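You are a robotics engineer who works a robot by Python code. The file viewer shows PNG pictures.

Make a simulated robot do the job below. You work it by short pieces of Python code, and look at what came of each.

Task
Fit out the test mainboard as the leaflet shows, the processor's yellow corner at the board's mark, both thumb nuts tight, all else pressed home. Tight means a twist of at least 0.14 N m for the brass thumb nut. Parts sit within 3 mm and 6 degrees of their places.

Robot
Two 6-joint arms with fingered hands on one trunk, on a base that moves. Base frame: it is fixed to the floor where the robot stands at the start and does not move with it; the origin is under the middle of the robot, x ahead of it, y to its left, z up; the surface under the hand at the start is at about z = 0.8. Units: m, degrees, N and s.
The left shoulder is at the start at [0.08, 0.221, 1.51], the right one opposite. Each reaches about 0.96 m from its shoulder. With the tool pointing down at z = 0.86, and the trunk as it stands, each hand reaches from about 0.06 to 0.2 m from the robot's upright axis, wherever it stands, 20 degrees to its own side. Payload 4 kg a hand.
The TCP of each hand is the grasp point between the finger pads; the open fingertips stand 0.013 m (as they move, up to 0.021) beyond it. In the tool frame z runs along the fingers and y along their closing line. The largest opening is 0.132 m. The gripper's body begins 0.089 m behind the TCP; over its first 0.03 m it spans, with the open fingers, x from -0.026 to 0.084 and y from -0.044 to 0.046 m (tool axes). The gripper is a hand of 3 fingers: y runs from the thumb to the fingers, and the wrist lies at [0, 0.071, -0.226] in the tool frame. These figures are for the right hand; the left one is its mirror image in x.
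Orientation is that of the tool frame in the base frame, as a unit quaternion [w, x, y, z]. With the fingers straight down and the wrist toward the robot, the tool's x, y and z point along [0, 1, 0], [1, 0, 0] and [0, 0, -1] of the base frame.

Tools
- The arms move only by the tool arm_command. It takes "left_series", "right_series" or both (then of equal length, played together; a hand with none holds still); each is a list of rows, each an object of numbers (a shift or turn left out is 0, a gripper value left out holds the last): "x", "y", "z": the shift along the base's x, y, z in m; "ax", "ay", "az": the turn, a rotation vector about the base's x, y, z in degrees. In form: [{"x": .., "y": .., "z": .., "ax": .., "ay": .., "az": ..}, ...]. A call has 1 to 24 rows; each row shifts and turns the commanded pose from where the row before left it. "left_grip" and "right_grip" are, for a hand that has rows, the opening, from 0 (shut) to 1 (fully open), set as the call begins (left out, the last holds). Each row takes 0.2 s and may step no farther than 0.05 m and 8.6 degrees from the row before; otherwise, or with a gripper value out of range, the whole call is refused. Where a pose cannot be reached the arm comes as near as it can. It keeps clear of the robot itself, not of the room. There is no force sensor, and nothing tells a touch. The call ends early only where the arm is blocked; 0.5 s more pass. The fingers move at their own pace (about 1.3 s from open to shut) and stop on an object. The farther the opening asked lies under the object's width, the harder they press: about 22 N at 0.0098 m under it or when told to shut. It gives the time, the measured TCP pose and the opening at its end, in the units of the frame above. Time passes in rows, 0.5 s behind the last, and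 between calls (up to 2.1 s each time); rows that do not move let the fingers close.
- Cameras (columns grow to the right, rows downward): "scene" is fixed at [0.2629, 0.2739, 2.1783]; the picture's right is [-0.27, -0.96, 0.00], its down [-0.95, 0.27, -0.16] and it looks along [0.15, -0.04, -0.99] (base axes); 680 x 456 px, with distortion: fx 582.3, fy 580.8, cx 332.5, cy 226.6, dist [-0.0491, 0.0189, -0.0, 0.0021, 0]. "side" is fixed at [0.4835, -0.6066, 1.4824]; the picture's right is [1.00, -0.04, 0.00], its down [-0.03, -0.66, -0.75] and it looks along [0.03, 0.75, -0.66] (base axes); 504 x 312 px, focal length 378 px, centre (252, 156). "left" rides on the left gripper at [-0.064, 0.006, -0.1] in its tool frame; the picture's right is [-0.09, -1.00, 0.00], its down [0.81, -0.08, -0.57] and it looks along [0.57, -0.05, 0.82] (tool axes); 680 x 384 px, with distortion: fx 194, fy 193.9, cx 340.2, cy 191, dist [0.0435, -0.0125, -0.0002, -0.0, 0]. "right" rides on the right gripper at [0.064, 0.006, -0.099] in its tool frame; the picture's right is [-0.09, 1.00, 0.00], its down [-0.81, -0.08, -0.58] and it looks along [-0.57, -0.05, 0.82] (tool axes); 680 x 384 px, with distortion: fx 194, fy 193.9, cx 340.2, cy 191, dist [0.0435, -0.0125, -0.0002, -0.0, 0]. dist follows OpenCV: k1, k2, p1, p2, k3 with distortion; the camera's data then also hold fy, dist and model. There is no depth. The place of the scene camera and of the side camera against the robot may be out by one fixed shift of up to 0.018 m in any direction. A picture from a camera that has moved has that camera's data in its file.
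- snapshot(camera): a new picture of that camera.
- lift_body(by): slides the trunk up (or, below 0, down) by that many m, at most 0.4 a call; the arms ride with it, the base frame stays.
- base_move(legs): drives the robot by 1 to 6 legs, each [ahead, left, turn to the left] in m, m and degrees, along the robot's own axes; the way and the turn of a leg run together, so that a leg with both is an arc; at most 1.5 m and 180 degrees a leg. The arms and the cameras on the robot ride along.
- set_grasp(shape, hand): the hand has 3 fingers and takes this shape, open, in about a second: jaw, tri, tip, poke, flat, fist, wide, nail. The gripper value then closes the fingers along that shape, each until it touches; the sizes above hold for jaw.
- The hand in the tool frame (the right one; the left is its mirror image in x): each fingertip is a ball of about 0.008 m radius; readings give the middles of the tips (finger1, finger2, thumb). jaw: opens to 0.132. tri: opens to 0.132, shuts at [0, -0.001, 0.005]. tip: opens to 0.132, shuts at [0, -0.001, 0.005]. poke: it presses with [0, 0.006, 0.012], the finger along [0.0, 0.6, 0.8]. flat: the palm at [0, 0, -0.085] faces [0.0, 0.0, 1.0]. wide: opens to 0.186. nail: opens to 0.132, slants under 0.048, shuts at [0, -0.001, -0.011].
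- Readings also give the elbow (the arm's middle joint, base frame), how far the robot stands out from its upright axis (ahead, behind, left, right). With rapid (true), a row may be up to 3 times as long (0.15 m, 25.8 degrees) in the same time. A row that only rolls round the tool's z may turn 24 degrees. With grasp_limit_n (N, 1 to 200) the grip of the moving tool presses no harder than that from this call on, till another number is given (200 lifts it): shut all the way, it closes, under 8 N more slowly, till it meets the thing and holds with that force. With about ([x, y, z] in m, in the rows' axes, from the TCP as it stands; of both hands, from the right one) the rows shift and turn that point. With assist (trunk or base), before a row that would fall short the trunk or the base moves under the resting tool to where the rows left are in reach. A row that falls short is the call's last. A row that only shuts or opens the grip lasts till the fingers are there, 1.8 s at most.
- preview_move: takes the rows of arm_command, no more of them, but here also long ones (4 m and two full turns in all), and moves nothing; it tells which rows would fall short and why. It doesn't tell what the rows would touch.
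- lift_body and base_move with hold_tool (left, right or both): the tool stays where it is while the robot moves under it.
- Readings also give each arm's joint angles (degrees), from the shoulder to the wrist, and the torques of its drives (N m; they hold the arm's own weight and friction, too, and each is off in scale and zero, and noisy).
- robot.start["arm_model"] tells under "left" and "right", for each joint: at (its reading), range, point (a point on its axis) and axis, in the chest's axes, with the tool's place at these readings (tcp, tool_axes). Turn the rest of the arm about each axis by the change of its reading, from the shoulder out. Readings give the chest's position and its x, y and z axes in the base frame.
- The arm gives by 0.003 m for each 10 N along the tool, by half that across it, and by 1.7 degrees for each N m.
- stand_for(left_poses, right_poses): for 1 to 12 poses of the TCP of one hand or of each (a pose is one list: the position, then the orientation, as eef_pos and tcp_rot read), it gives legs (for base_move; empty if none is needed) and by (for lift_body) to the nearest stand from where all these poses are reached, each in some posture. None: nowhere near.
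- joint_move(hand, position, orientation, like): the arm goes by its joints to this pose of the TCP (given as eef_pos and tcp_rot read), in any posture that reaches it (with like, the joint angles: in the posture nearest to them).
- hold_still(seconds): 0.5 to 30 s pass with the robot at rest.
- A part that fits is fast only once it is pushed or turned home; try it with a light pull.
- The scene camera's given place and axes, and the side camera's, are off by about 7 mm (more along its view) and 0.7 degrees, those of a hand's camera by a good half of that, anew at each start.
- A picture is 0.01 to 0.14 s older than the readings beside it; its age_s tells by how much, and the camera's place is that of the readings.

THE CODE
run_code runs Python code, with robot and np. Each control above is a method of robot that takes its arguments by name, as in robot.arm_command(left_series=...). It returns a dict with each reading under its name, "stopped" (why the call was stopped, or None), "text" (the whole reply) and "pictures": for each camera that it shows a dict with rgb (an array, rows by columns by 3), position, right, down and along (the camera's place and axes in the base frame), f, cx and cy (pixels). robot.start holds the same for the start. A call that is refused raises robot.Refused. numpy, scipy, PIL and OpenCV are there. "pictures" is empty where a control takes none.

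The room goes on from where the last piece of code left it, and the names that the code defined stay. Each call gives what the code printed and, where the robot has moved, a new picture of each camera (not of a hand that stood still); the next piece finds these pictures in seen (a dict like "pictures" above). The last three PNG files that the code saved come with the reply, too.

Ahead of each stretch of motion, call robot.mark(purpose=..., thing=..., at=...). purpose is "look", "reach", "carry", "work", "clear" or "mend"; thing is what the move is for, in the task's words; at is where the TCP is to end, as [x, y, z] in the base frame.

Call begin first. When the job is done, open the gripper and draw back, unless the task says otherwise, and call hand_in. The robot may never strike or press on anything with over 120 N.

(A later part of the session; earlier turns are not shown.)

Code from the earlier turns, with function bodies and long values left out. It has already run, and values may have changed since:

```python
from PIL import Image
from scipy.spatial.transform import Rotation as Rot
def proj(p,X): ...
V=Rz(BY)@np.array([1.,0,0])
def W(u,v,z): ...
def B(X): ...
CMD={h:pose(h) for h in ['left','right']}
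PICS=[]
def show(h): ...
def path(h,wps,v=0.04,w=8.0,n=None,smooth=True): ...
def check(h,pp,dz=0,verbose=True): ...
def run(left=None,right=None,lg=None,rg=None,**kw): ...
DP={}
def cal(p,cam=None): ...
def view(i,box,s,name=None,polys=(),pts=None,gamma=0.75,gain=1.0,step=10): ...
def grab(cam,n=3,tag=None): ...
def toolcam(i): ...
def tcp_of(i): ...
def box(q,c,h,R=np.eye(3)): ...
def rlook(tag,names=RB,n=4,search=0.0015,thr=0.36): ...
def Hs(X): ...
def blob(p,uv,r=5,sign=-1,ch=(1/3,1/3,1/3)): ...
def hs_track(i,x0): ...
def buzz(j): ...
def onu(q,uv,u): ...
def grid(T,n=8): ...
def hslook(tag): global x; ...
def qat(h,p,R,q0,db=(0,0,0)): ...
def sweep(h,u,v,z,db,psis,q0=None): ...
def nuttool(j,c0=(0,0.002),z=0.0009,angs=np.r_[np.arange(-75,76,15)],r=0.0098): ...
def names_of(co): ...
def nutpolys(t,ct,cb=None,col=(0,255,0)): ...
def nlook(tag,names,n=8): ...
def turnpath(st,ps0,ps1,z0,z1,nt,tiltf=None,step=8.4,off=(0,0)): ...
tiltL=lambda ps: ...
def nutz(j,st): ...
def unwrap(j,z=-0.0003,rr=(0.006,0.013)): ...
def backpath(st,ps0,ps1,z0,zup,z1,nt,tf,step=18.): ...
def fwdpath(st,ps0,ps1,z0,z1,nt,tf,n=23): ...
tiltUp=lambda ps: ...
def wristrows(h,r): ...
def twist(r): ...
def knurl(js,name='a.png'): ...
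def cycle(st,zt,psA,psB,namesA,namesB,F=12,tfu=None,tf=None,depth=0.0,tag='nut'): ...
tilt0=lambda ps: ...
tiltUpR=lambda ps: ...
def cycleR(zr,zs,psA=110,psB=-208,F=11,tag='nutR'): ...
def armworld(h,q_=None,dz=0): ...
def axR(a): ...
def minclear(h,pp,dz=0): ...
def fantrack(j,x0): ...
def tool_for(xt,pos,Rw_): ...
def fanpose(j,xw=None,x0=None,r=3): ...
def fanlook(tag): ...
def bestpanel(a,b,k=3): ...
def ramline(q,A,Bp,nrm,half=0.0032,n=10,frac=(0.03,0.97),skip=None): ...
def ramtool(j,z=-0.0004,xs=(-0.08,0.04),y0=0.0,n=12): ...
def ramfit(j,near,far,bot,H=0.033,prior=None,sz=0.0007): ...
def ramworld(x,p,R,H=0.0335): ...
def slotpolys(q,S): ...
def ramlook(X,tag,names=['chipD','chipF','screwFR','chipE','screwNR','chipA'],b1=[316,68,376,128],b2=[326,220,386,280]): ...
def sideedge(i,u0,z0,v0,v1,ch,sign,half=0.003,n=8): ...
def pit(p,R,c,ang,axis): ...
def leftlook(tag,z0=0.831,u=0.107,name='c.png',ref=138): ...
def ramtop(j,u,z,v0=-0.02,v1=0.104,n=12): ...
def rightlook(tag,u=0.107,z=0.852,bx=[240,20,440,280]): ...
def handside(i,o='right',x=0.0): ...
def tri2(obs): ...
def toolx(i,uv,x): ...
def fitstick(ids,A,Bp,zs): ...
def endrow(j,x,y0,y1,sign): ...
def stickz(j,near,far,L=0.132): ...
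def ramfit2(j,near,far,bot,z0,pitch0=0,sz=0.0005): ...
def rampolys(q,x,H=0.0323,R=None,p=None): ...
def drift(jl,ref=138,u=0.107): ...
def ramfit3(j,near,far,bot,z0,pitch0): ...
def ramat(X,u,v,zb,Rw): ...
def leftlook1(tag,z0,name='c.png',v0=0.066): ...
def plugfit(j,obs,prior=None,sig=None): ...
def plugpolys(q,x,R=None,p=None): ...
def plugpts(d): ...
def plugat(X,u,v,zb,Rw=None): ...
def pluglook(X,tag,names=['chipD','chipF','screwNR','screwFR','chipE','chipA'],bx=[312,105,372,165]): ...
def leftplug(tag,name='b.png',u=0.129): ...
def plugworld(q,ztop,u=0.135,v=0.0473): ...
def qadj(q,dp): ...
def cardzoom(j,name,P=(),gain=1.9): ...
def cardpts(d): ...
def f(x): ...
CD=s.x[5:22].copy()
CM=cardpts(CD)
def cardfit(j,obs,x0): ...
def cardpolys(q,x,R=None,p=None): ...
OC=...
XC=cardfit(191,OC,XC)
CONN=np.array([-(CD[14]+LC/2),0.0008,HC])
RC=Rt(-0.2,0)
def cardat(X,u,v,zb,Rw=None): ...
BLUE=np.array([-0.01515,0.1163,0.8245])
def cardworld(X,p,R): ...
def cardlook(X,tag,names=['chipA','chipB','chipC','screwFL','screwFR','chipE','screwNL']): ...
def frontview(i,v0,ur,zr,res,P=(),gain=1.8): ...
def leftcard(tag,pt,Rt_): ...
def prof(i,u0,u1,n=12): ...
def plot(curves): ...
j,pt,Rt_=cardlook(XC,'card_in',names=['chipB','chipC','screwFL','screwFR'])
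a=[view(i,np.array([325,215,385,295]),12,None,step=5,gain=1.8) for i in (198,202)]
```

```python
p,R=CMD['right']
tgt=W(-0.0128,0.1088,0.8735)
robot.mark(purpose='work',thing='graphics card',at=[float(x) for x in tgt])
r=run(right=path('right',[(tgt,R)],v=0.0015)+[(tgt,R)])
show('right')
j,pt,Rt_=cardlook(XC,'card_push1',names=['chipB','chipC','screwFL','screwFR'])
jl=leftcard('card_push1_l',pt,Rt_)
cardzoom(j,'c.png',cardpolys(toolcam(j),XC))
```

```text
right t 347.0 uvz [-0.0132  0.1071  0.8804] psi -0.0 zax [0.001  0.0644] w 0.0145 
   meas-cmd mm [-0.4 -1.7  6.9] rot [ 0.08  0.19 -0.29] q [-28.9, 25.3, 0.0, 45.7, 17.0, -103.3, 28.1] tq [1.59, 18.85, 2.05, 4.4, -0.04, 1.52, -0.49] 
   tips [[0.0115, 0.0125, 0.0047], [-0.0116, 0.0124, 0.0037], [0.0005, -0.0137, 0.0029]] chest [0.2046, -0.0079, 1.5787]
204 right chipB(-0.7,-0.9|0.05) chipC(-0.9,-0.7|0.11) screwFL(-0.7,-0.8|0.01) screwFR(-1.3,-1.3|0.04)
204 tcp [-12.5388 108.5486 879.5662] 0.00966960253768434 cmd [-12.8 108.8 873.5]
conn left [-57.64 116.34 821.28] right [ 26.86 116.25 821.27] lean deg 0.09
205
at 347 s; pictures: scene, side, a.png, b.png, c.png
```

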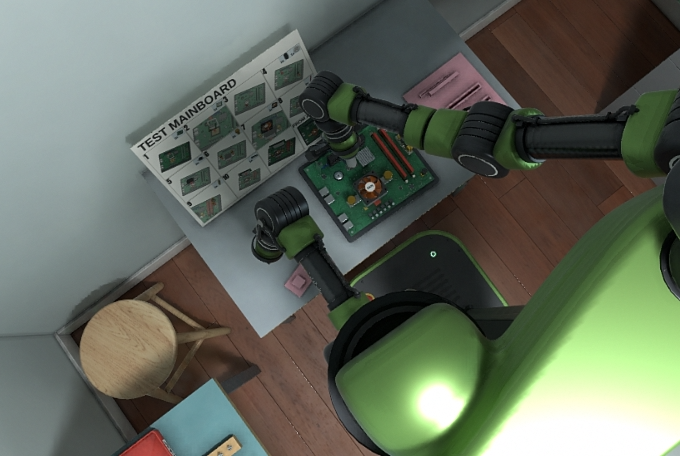

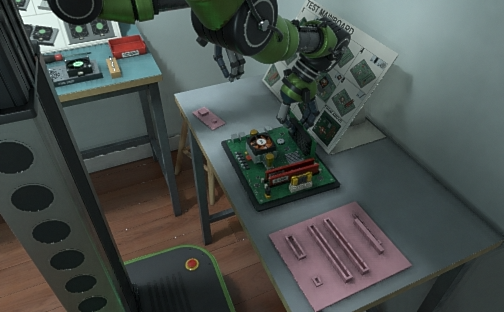

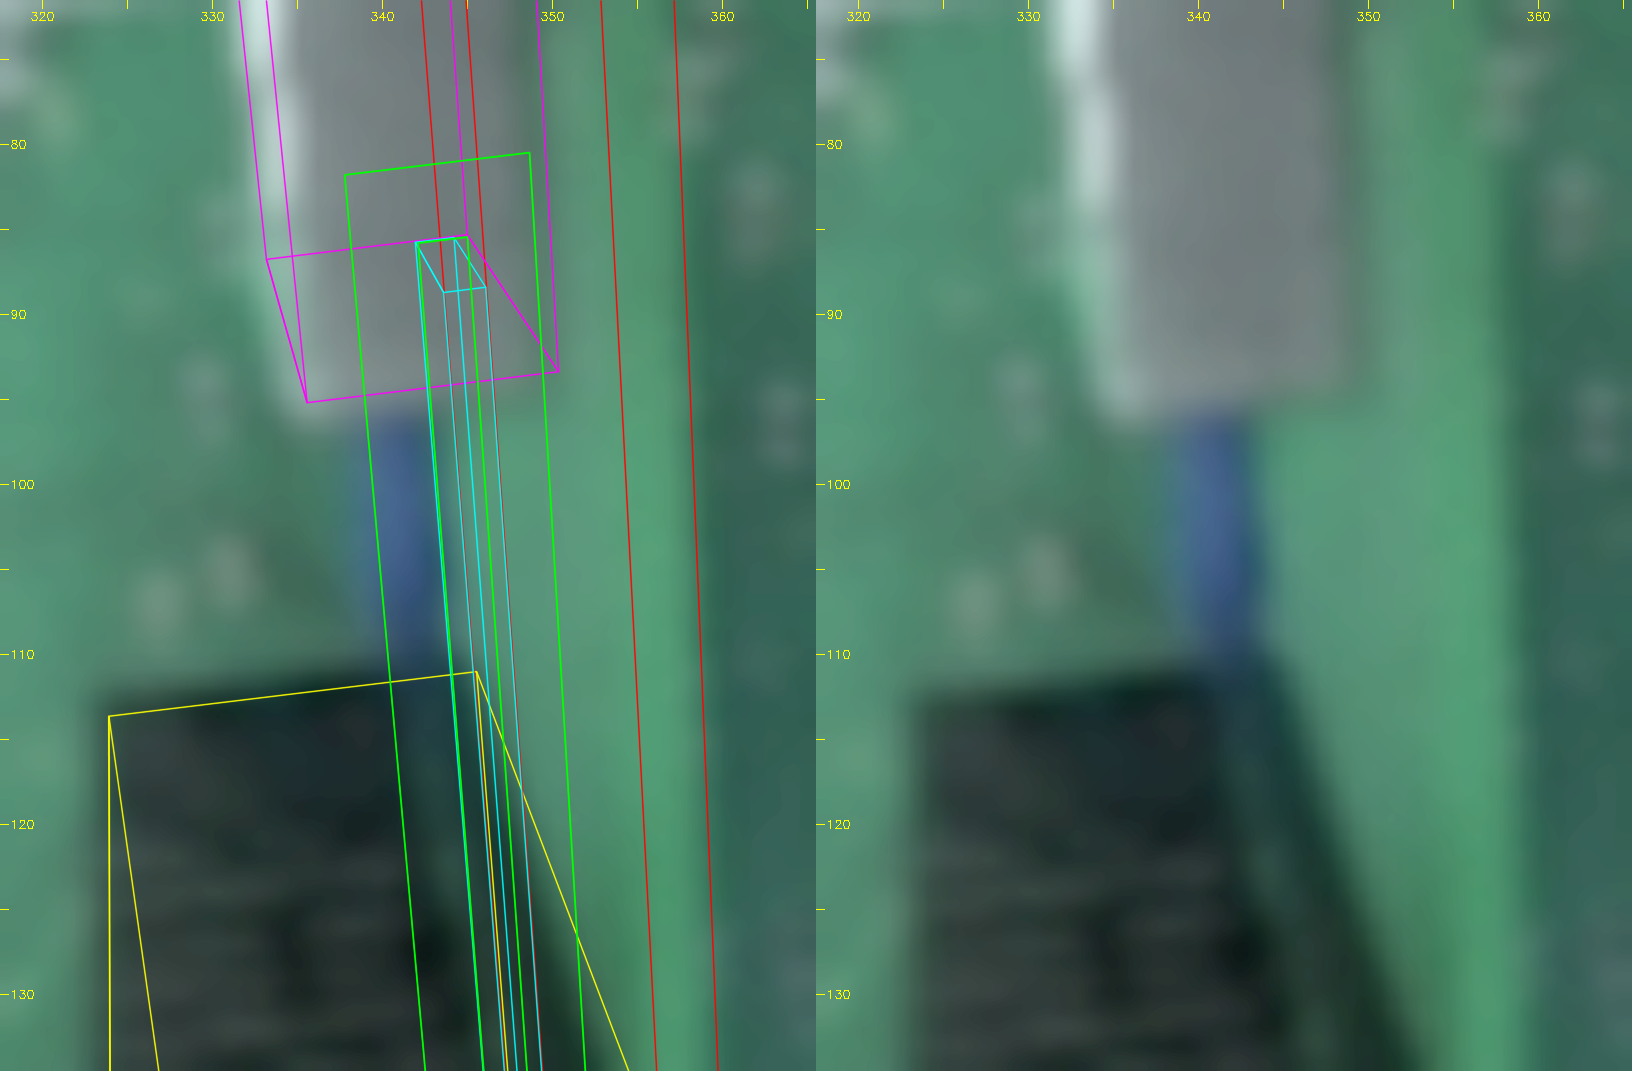

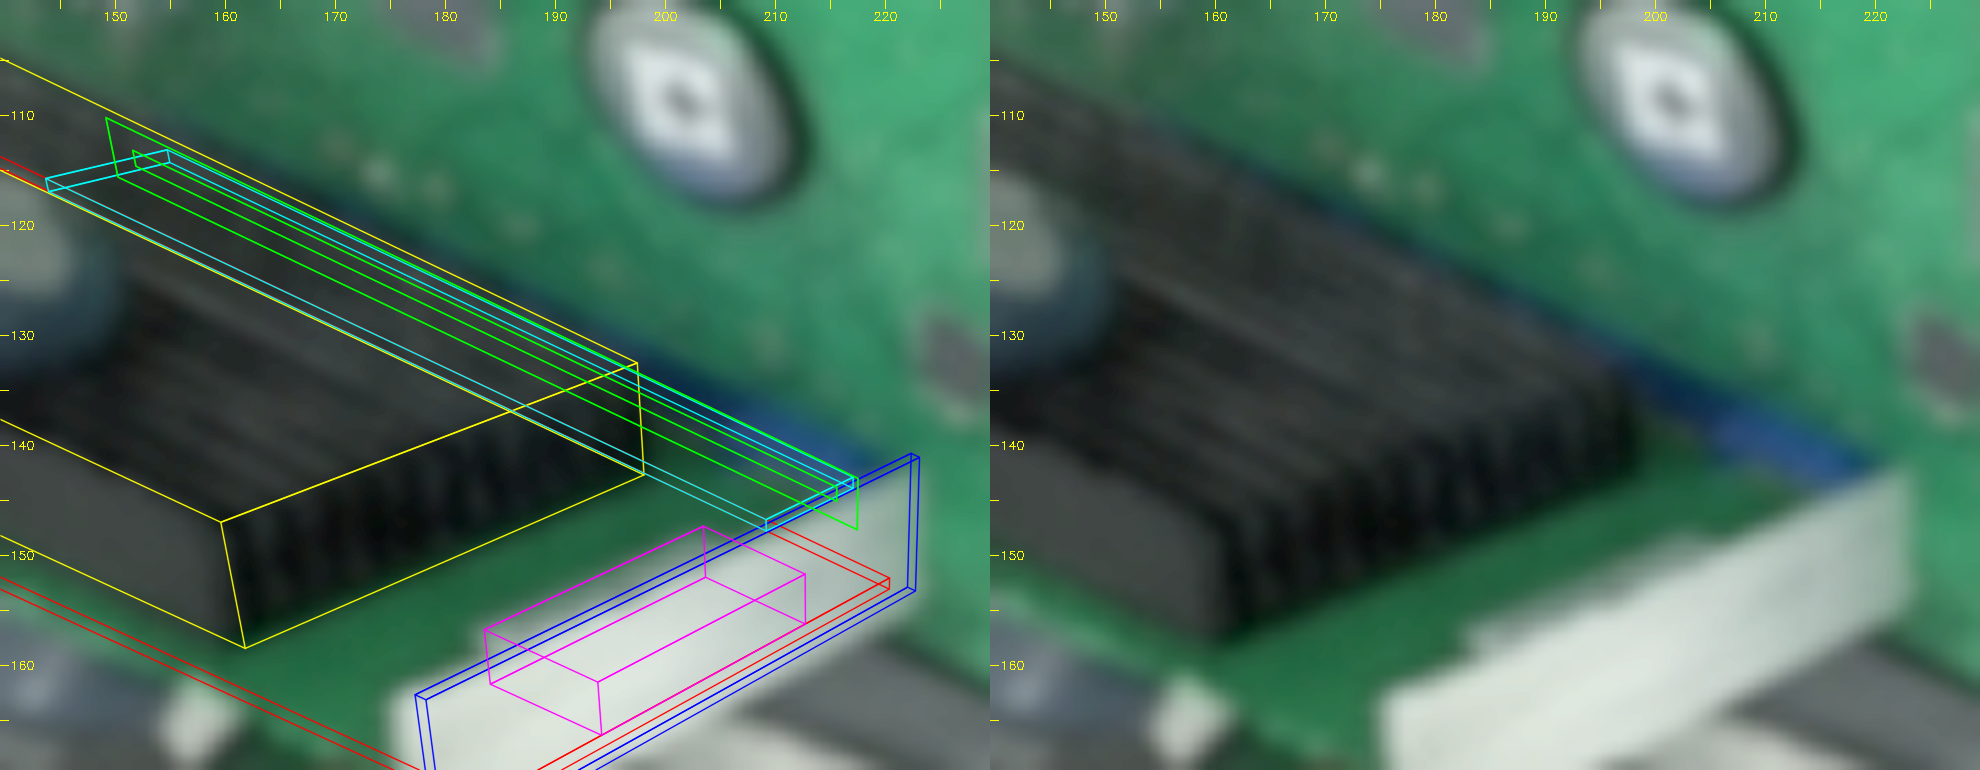

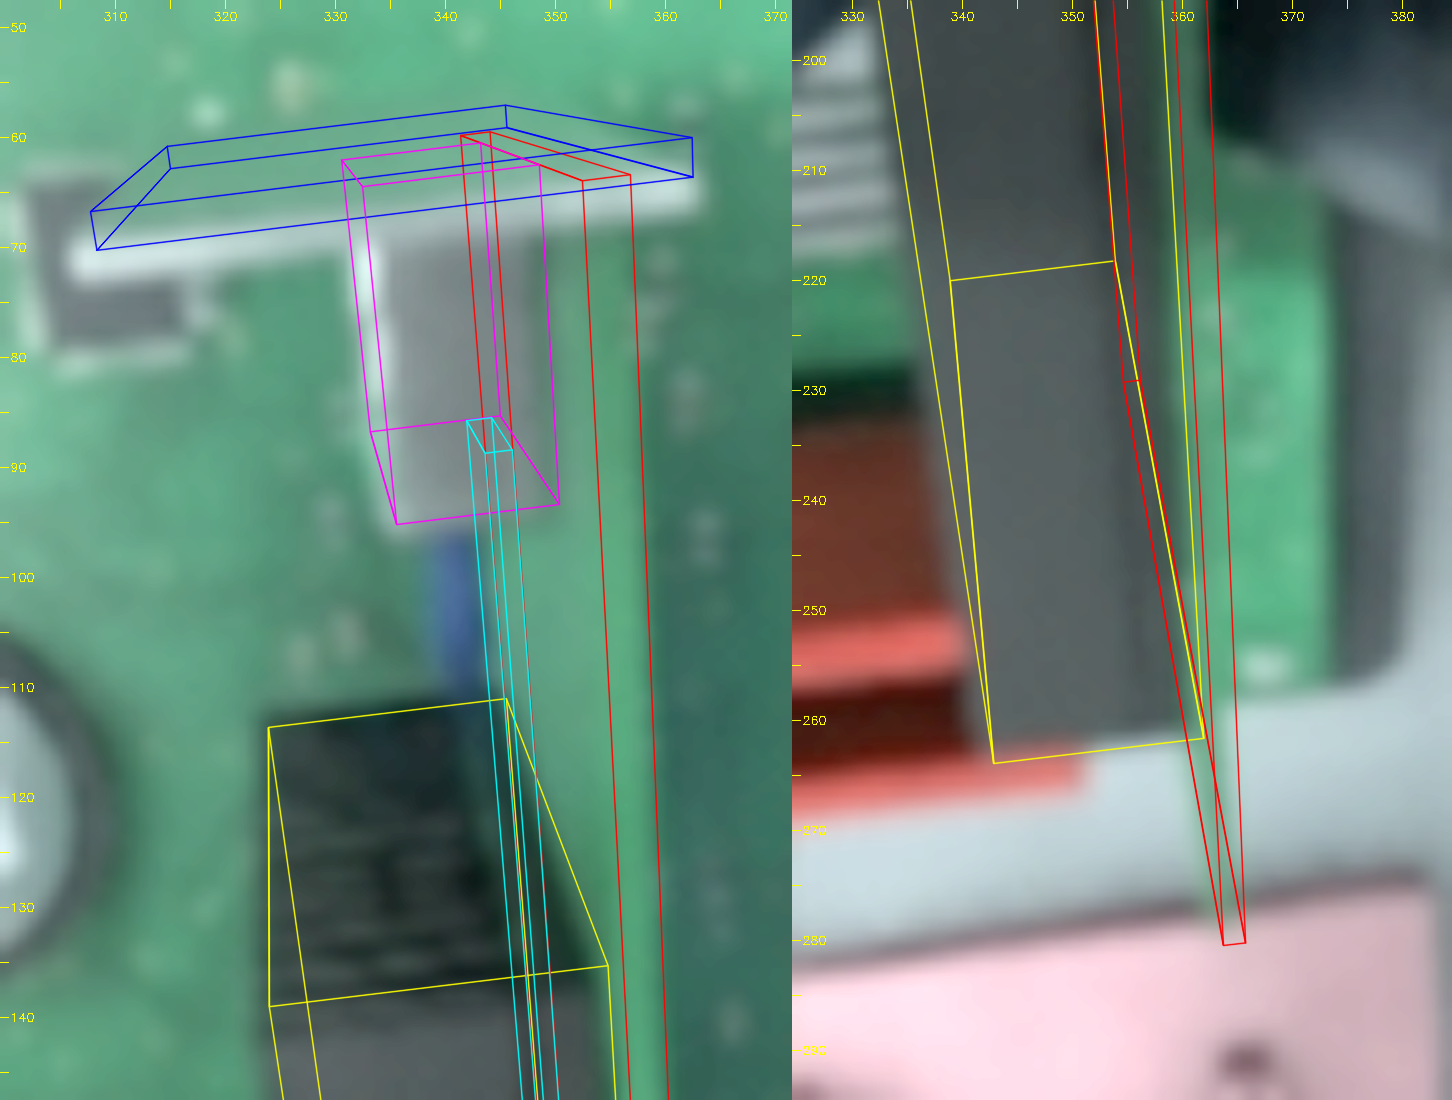

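```python
a=[view(i,np.array([300,52,370,146]),10,None,step=5,gain=1.8) for i in (198,204)]
Image.fromarray(np.hstack(a)).save('a.png')
a=[view(i,np.array([325,240,385,295]),14,None,step=5,gain=1.8) for i in (198,204)]
Image.fromarray(np.hstack(a)).save('b.png')
a=[view(i,np.array([60,50,240,200]),5,None,step=10,gain=1.8) for i in (199,205)]
Image.fromarray(np.hstack(a)).save('c.png')
print(CD, CONN)
```

```text
[ 0.0147  0.0482  0.0987 -0.0281  0.1162  0.0048 -0.0159  0.0028  0.0104 -0.0533 -0.0164 -0.0068 -0.009  -0.0369 -0.013  -0.0502 -0.0566] [-0.0293  0.0008  0.0643]
at 347 s; pictures: a.png, b.png, c.png
```

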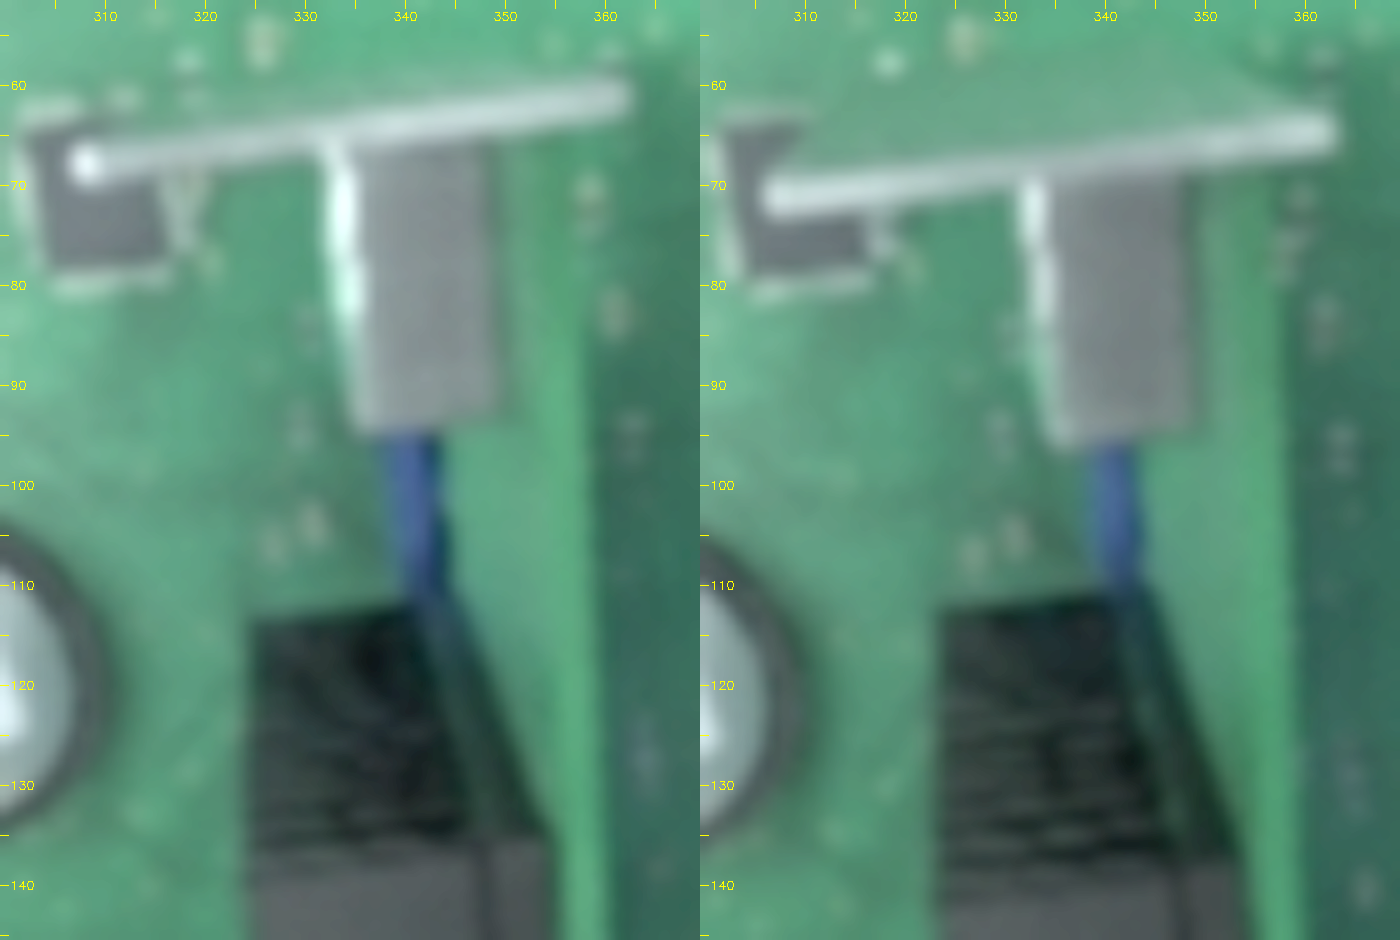

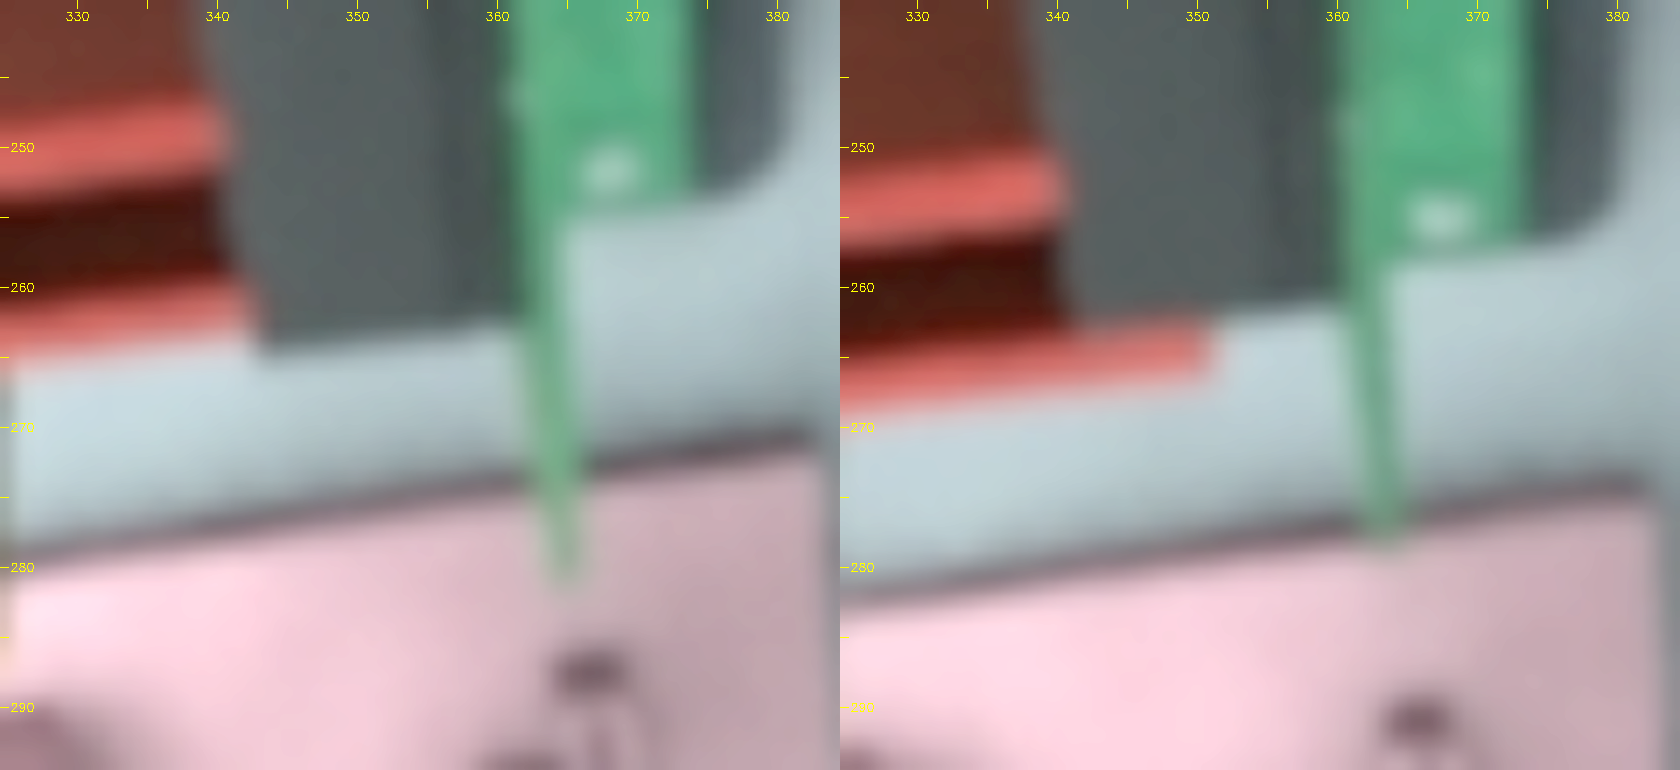

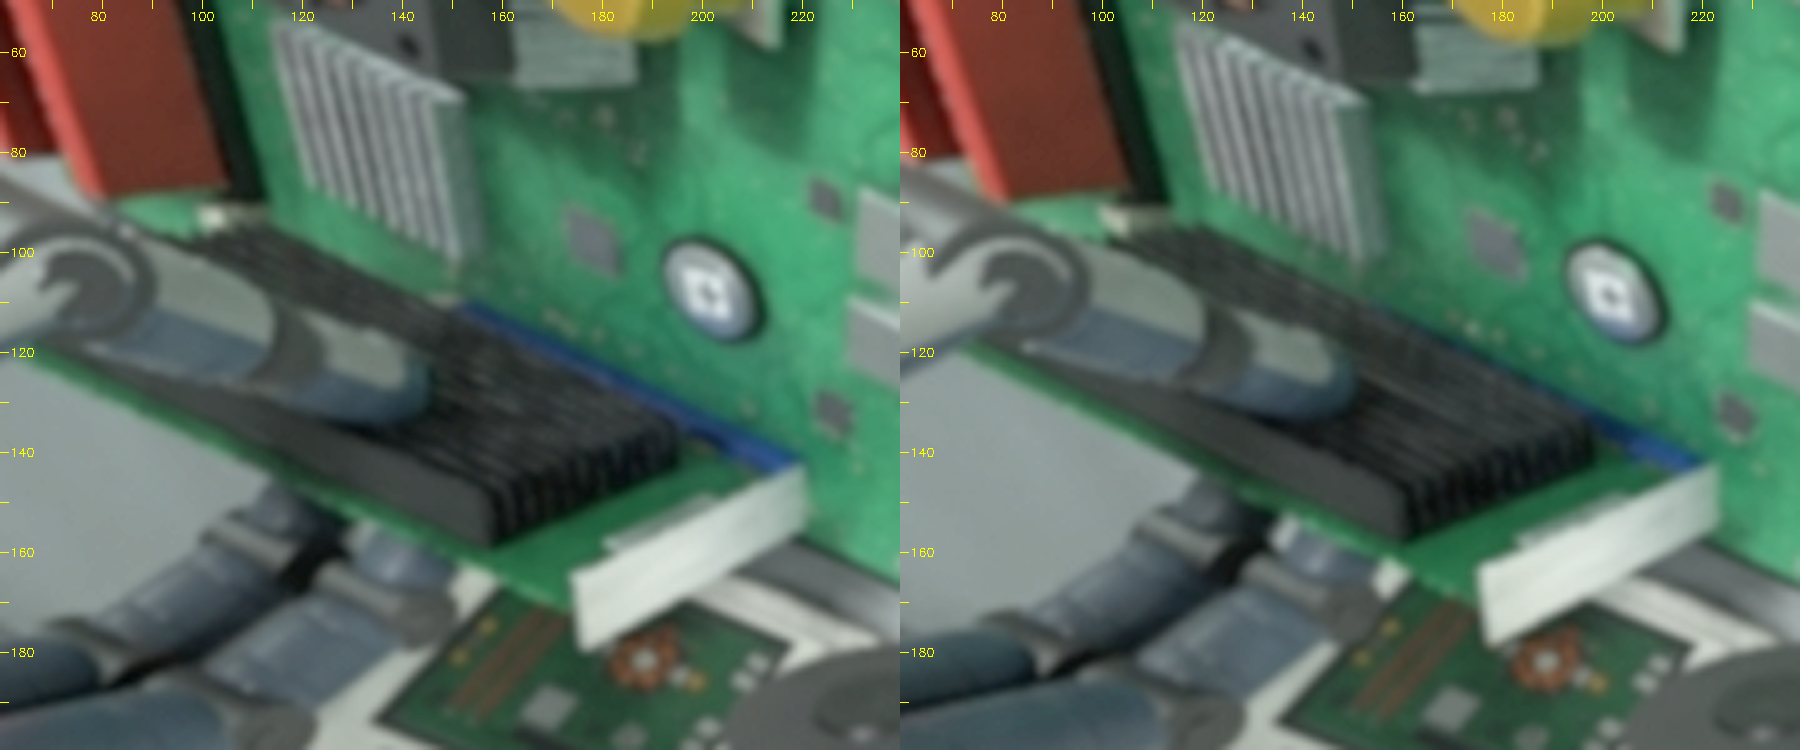

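```python
dl={'btn':(-0.7,3.3),'btf':(0.5,3.5),'ptrn':(-0.7,1.2),'fbnl':(-1.3,-1.1),'fbbl':(-0.8,-1.1),'ftnl':(-0.8,2.0),'ftbl':(-0.7,1.7),'ftnr':(-1.5,-1.5),'ftbr':(-1.2,-1.5),'ptr':(-1.3,-2.5)}
def cardrel(j,dl,X0=XC):
    q=toolcam(j); M=np.array([CM[k] for k in dl]); uv=proj(q,M@Rot.from_rotvec(X0[3:]).as_matrix().T+X0[:3])
    return cardfit(j,{k:tuple(uv[i]+np.array(dl[k])) for i,k in enumerate(dl)},X0)
X2=cardrel(204,dl); print(XC[:3]*1e3,np.degrees(XC[3:]))
pt,Rt_=tcp_of(204); cardworld(X2,pt,Rt_)
dl0={'btn':(-0.7,1.2),'btf':(-0.7,1.3),'ptrn':(-0.5,0.5),'fbnl':(0,-0.3),'fbbl':(0.3,-0.3),'ftnl':(-1,0.8),'ftbl':(-0.8,0.6),'ftnr':(-1.,0),'ftbr':(-1.,-0.2),'ptr':(-1.,-0.3)}
X1=cardrel(202,dl0); p1,R1=tcp_of(202); cardworld(X1,p1,R1)
Rm=Rt_@Rot.from_rotvec(X2[3:]).as_matrix(); c=pt+Rt_@X2[:3]
for k in ['bbn','pbl','step','tab']: print(k,B(c+Rm@CM[k])*1e3)
print('pcb right bottom',B(c+Rm@np.array([-0.1162,0,0.0502]))*1e3,'fins right bottom',B(c+Rm@np.array([-0.0987,-0.0147,0.0482]))*1e3)
cardzoom(204,'a.png',cardpolys(toolcam(204),X2))
q=cal(205)
P=cardpolys(q,X2,Rt_,pt)+[(box(q,W(*BLUE),[0.04285,0.001,0],RC),(0,255,0)),(box(q,W(*BLUE),[0.0455,0.0037,0],RC),(0,255,0))]
view(205,np.array([80,80,240,190]),11,'b.png',step=5,gain=1.8,polys=P);
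```

```text
card in tool mm [31.62  7.14 -6.89] deg [4.16 1.98 0.34] res [-0.  -0.1 -0.2 -0.2  0.1  0.   0.1  0.  -0.2  0.   0.1 -0.   0.2  0.3  0.4 -0.1 -0.2 -0.1 -0.2  0.1]
[32.1027  7.4651 -5.6395] [3.8458 0.1952 0.0673]
conn left [-59.16 115.64 822.93] right [ 25.3  115.22 820.29] lean deg 0.40
card in tool mm [31.89  7.13 -6.1 ] deg [3.37 0.64 0.28] res [-0.3 -0.1  0.   0.   0.1  0.   0.   0.1 -0.2  0.2  0.3 -0.1  0.2  0.3  0.1 -0.3  0.   0.1 -0.1  0. ]
conn left [-58.64 115.8  823.85] right [ 25.86 115.35 823.29] lean deg -0.31
bbn [-74.4668  99.1233 834.5099]
pbl [-71.7966 114.9976 837.4043]
step [-58.7217 114.9331 836.9948]
tab [-58.9202 114.889  830.6639]
pcb right bottom [ 70.3891 114.2958 832.9885] fins right bottom [ 52.8912  99.6967 835.6398]
at 347 s; pictures: a.png, b.png
```

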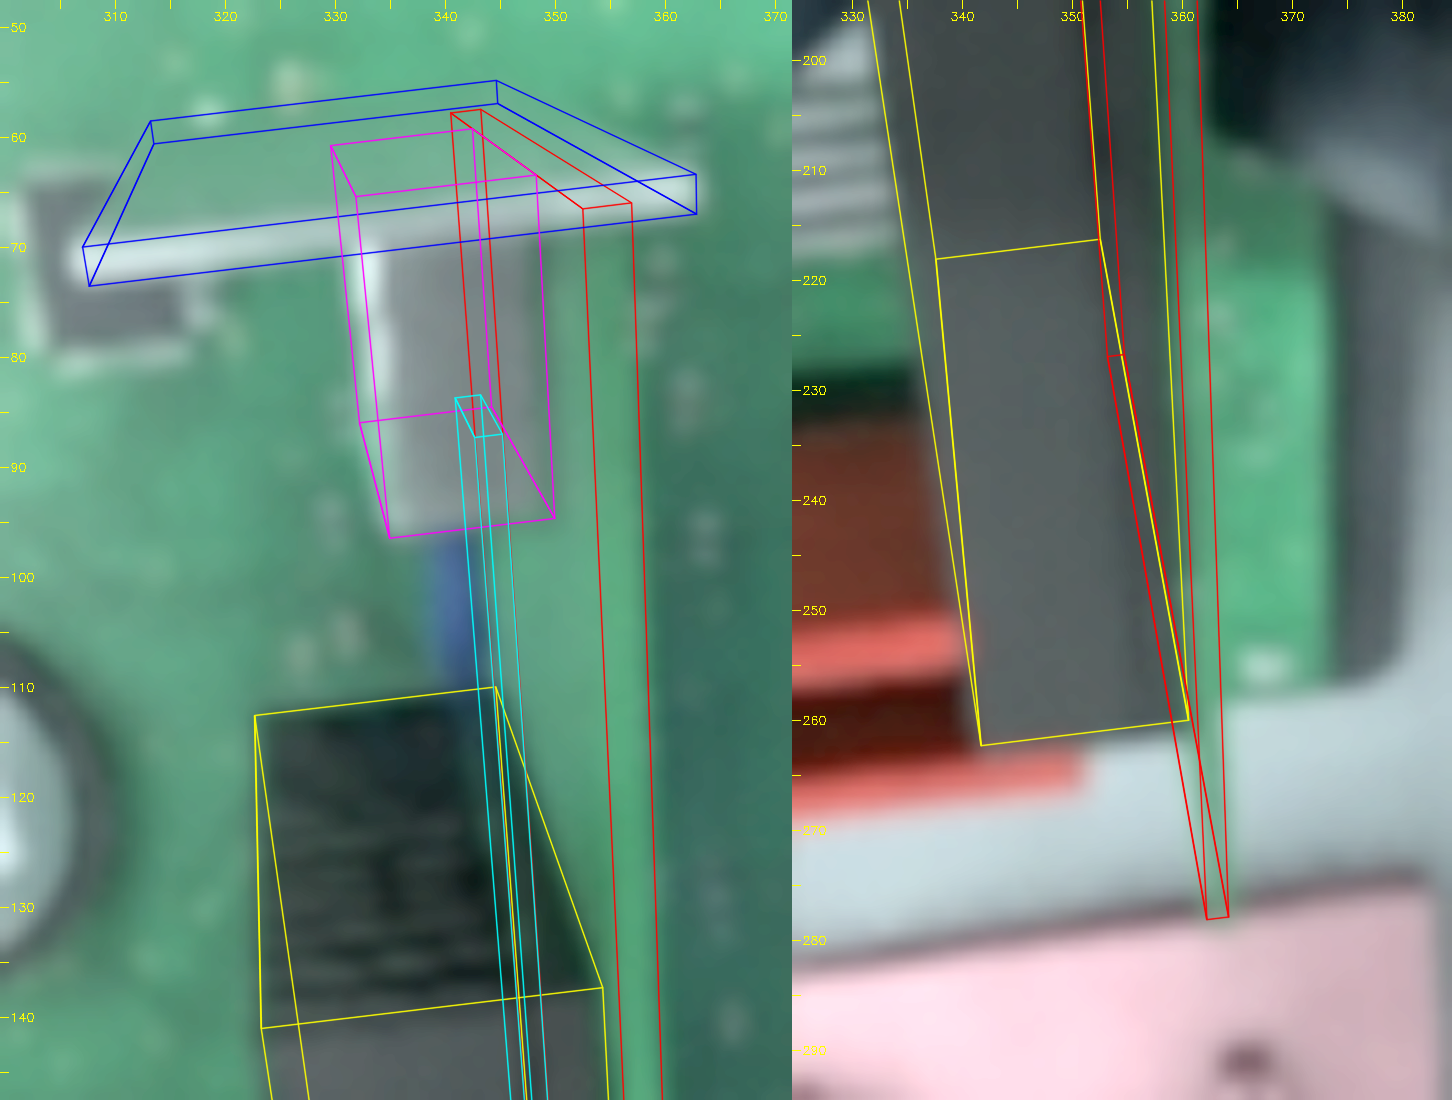

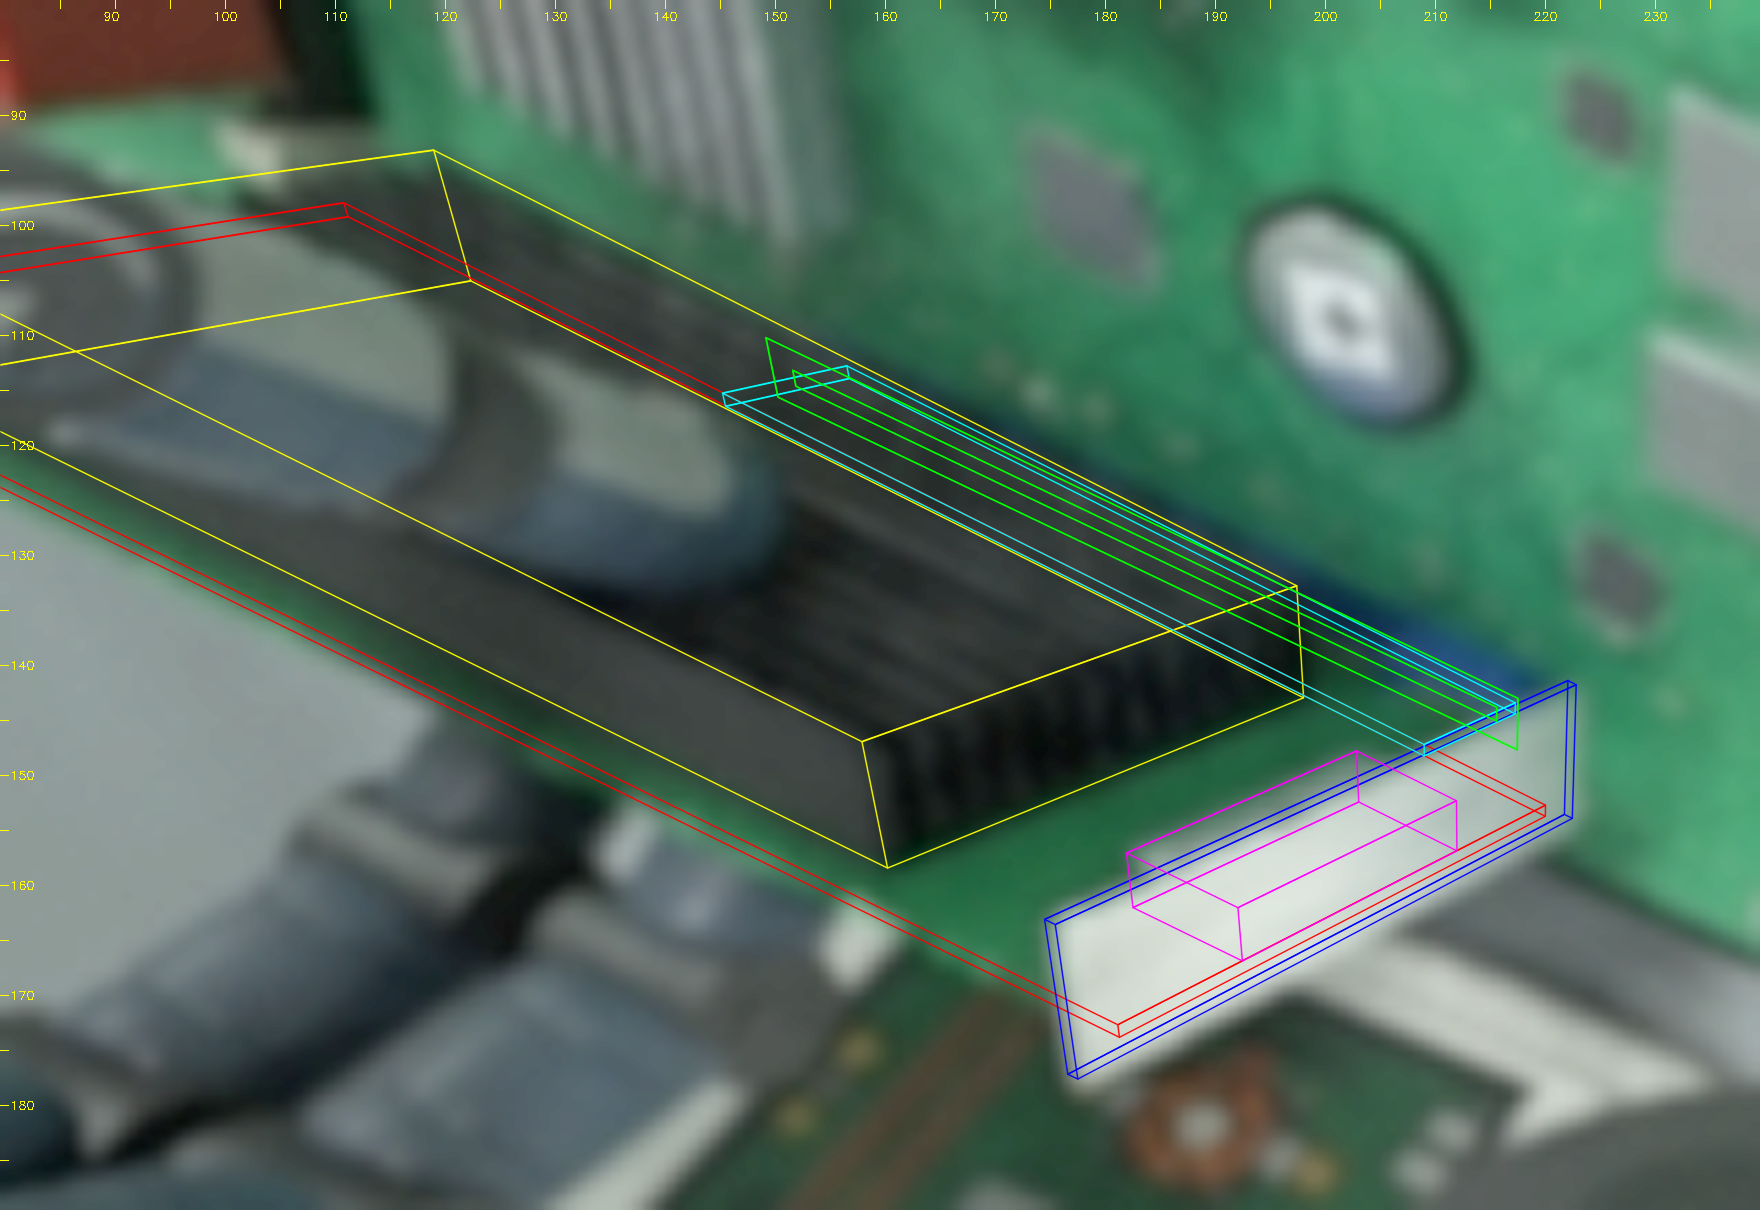

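```python
p,R=CMD['right']
R2=Rot.from_rotvec(np.radians(-1.8)*V).as_matrix()@R
mid=W(-0.0128,0.1086,0.8795); tgt=W(-0.0120,0.1086,0.8800)
pp=path('right',[(mid,R),(tgt,R2)],v=0.003,w=0.8)
print(len(pp)); check('right',pp)
robot.mark(purpose='mend',thing='graphics card',at=[float(x) for x in tgt])
r=run(right=pp+[(tgt,R2)])
show('right')
j,pt,Rt_=cardlook(X2,'card_ease',names=['chipB','chipC','screwFL','screwFR'])
jl=grab('left',n=8,tag='card_ease_l'); DP[jl]=DP[193].copy()
for k in ['position','right','down','along']: PICS[jl][k]=np.array(PICS[193][k]).copy()
def cmpcard(i0,j):
    a=[view(i,np.array([300,52,370,146]),10,None,step=5,gain=1.8) for i in (i0,j)]
    Image.fromarray(np.hstack(a)).save('a.png')
    a=[view(i,np.array([325,240,385,295]),14,None,step=5,gain=1.8) for i in (i0,j)]
    Image.fromarray(np.hstack(a)).save('b.png')
cmpcard(198,j)
a=[view(i,np.array([140,100,230,185]),10,None,step=5,gain=1.8) for i in (205,jl)]
Image.fromarray(np.hstack(a)).save('c.png')
```

```text
6
right n 6 ok min [ -29.   26.   43.   16. -103.   27.] max [ -29.   26.   45.   17. -102.   29.] end [ -29.   26.   44.   16. -103.   29.] e 0.0000
right t 348.6 uvz [-0.0119  0.1091  0.8785] psi -0.1 zax [0.0327 0.0646] w 0.0142 
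   meas-cmd mm [ 0.1  0.5 -1.5] rot [ 0.08  0.16 -0.51] q [-29.5, 25.6, 0.0, 45.6, 16.2, -103.7, 29.4] tq [2.38, 23.96, 2.21, 7.08, -0.55, -0.59, -0.02] 
   tips [[0.0115, 0.0125, 0.0047], [-0.0116, 0.0124, 0.0037], [0.0005, -0.0137, 0.0029]] chest [0.2069, -0.0062, 1.5783]
206 right chipB(0.2,0.8|0.11) chipC(0.1,0.4|0.13) screwFL(0.9,0.1|0.11) screwFR(-0.5,-0.0|0.06)
206 tcp [-12.5038 108.608  879.9927] -0.04012556884714513 cmd [-12.  108.6 880. ]
conn left [-57.54 115.68 822.09] right [ 26.96 115.04 821.76] lean deg 0.53
at 349 s; pictures: scene, side, a.png, b.png, c.png
```

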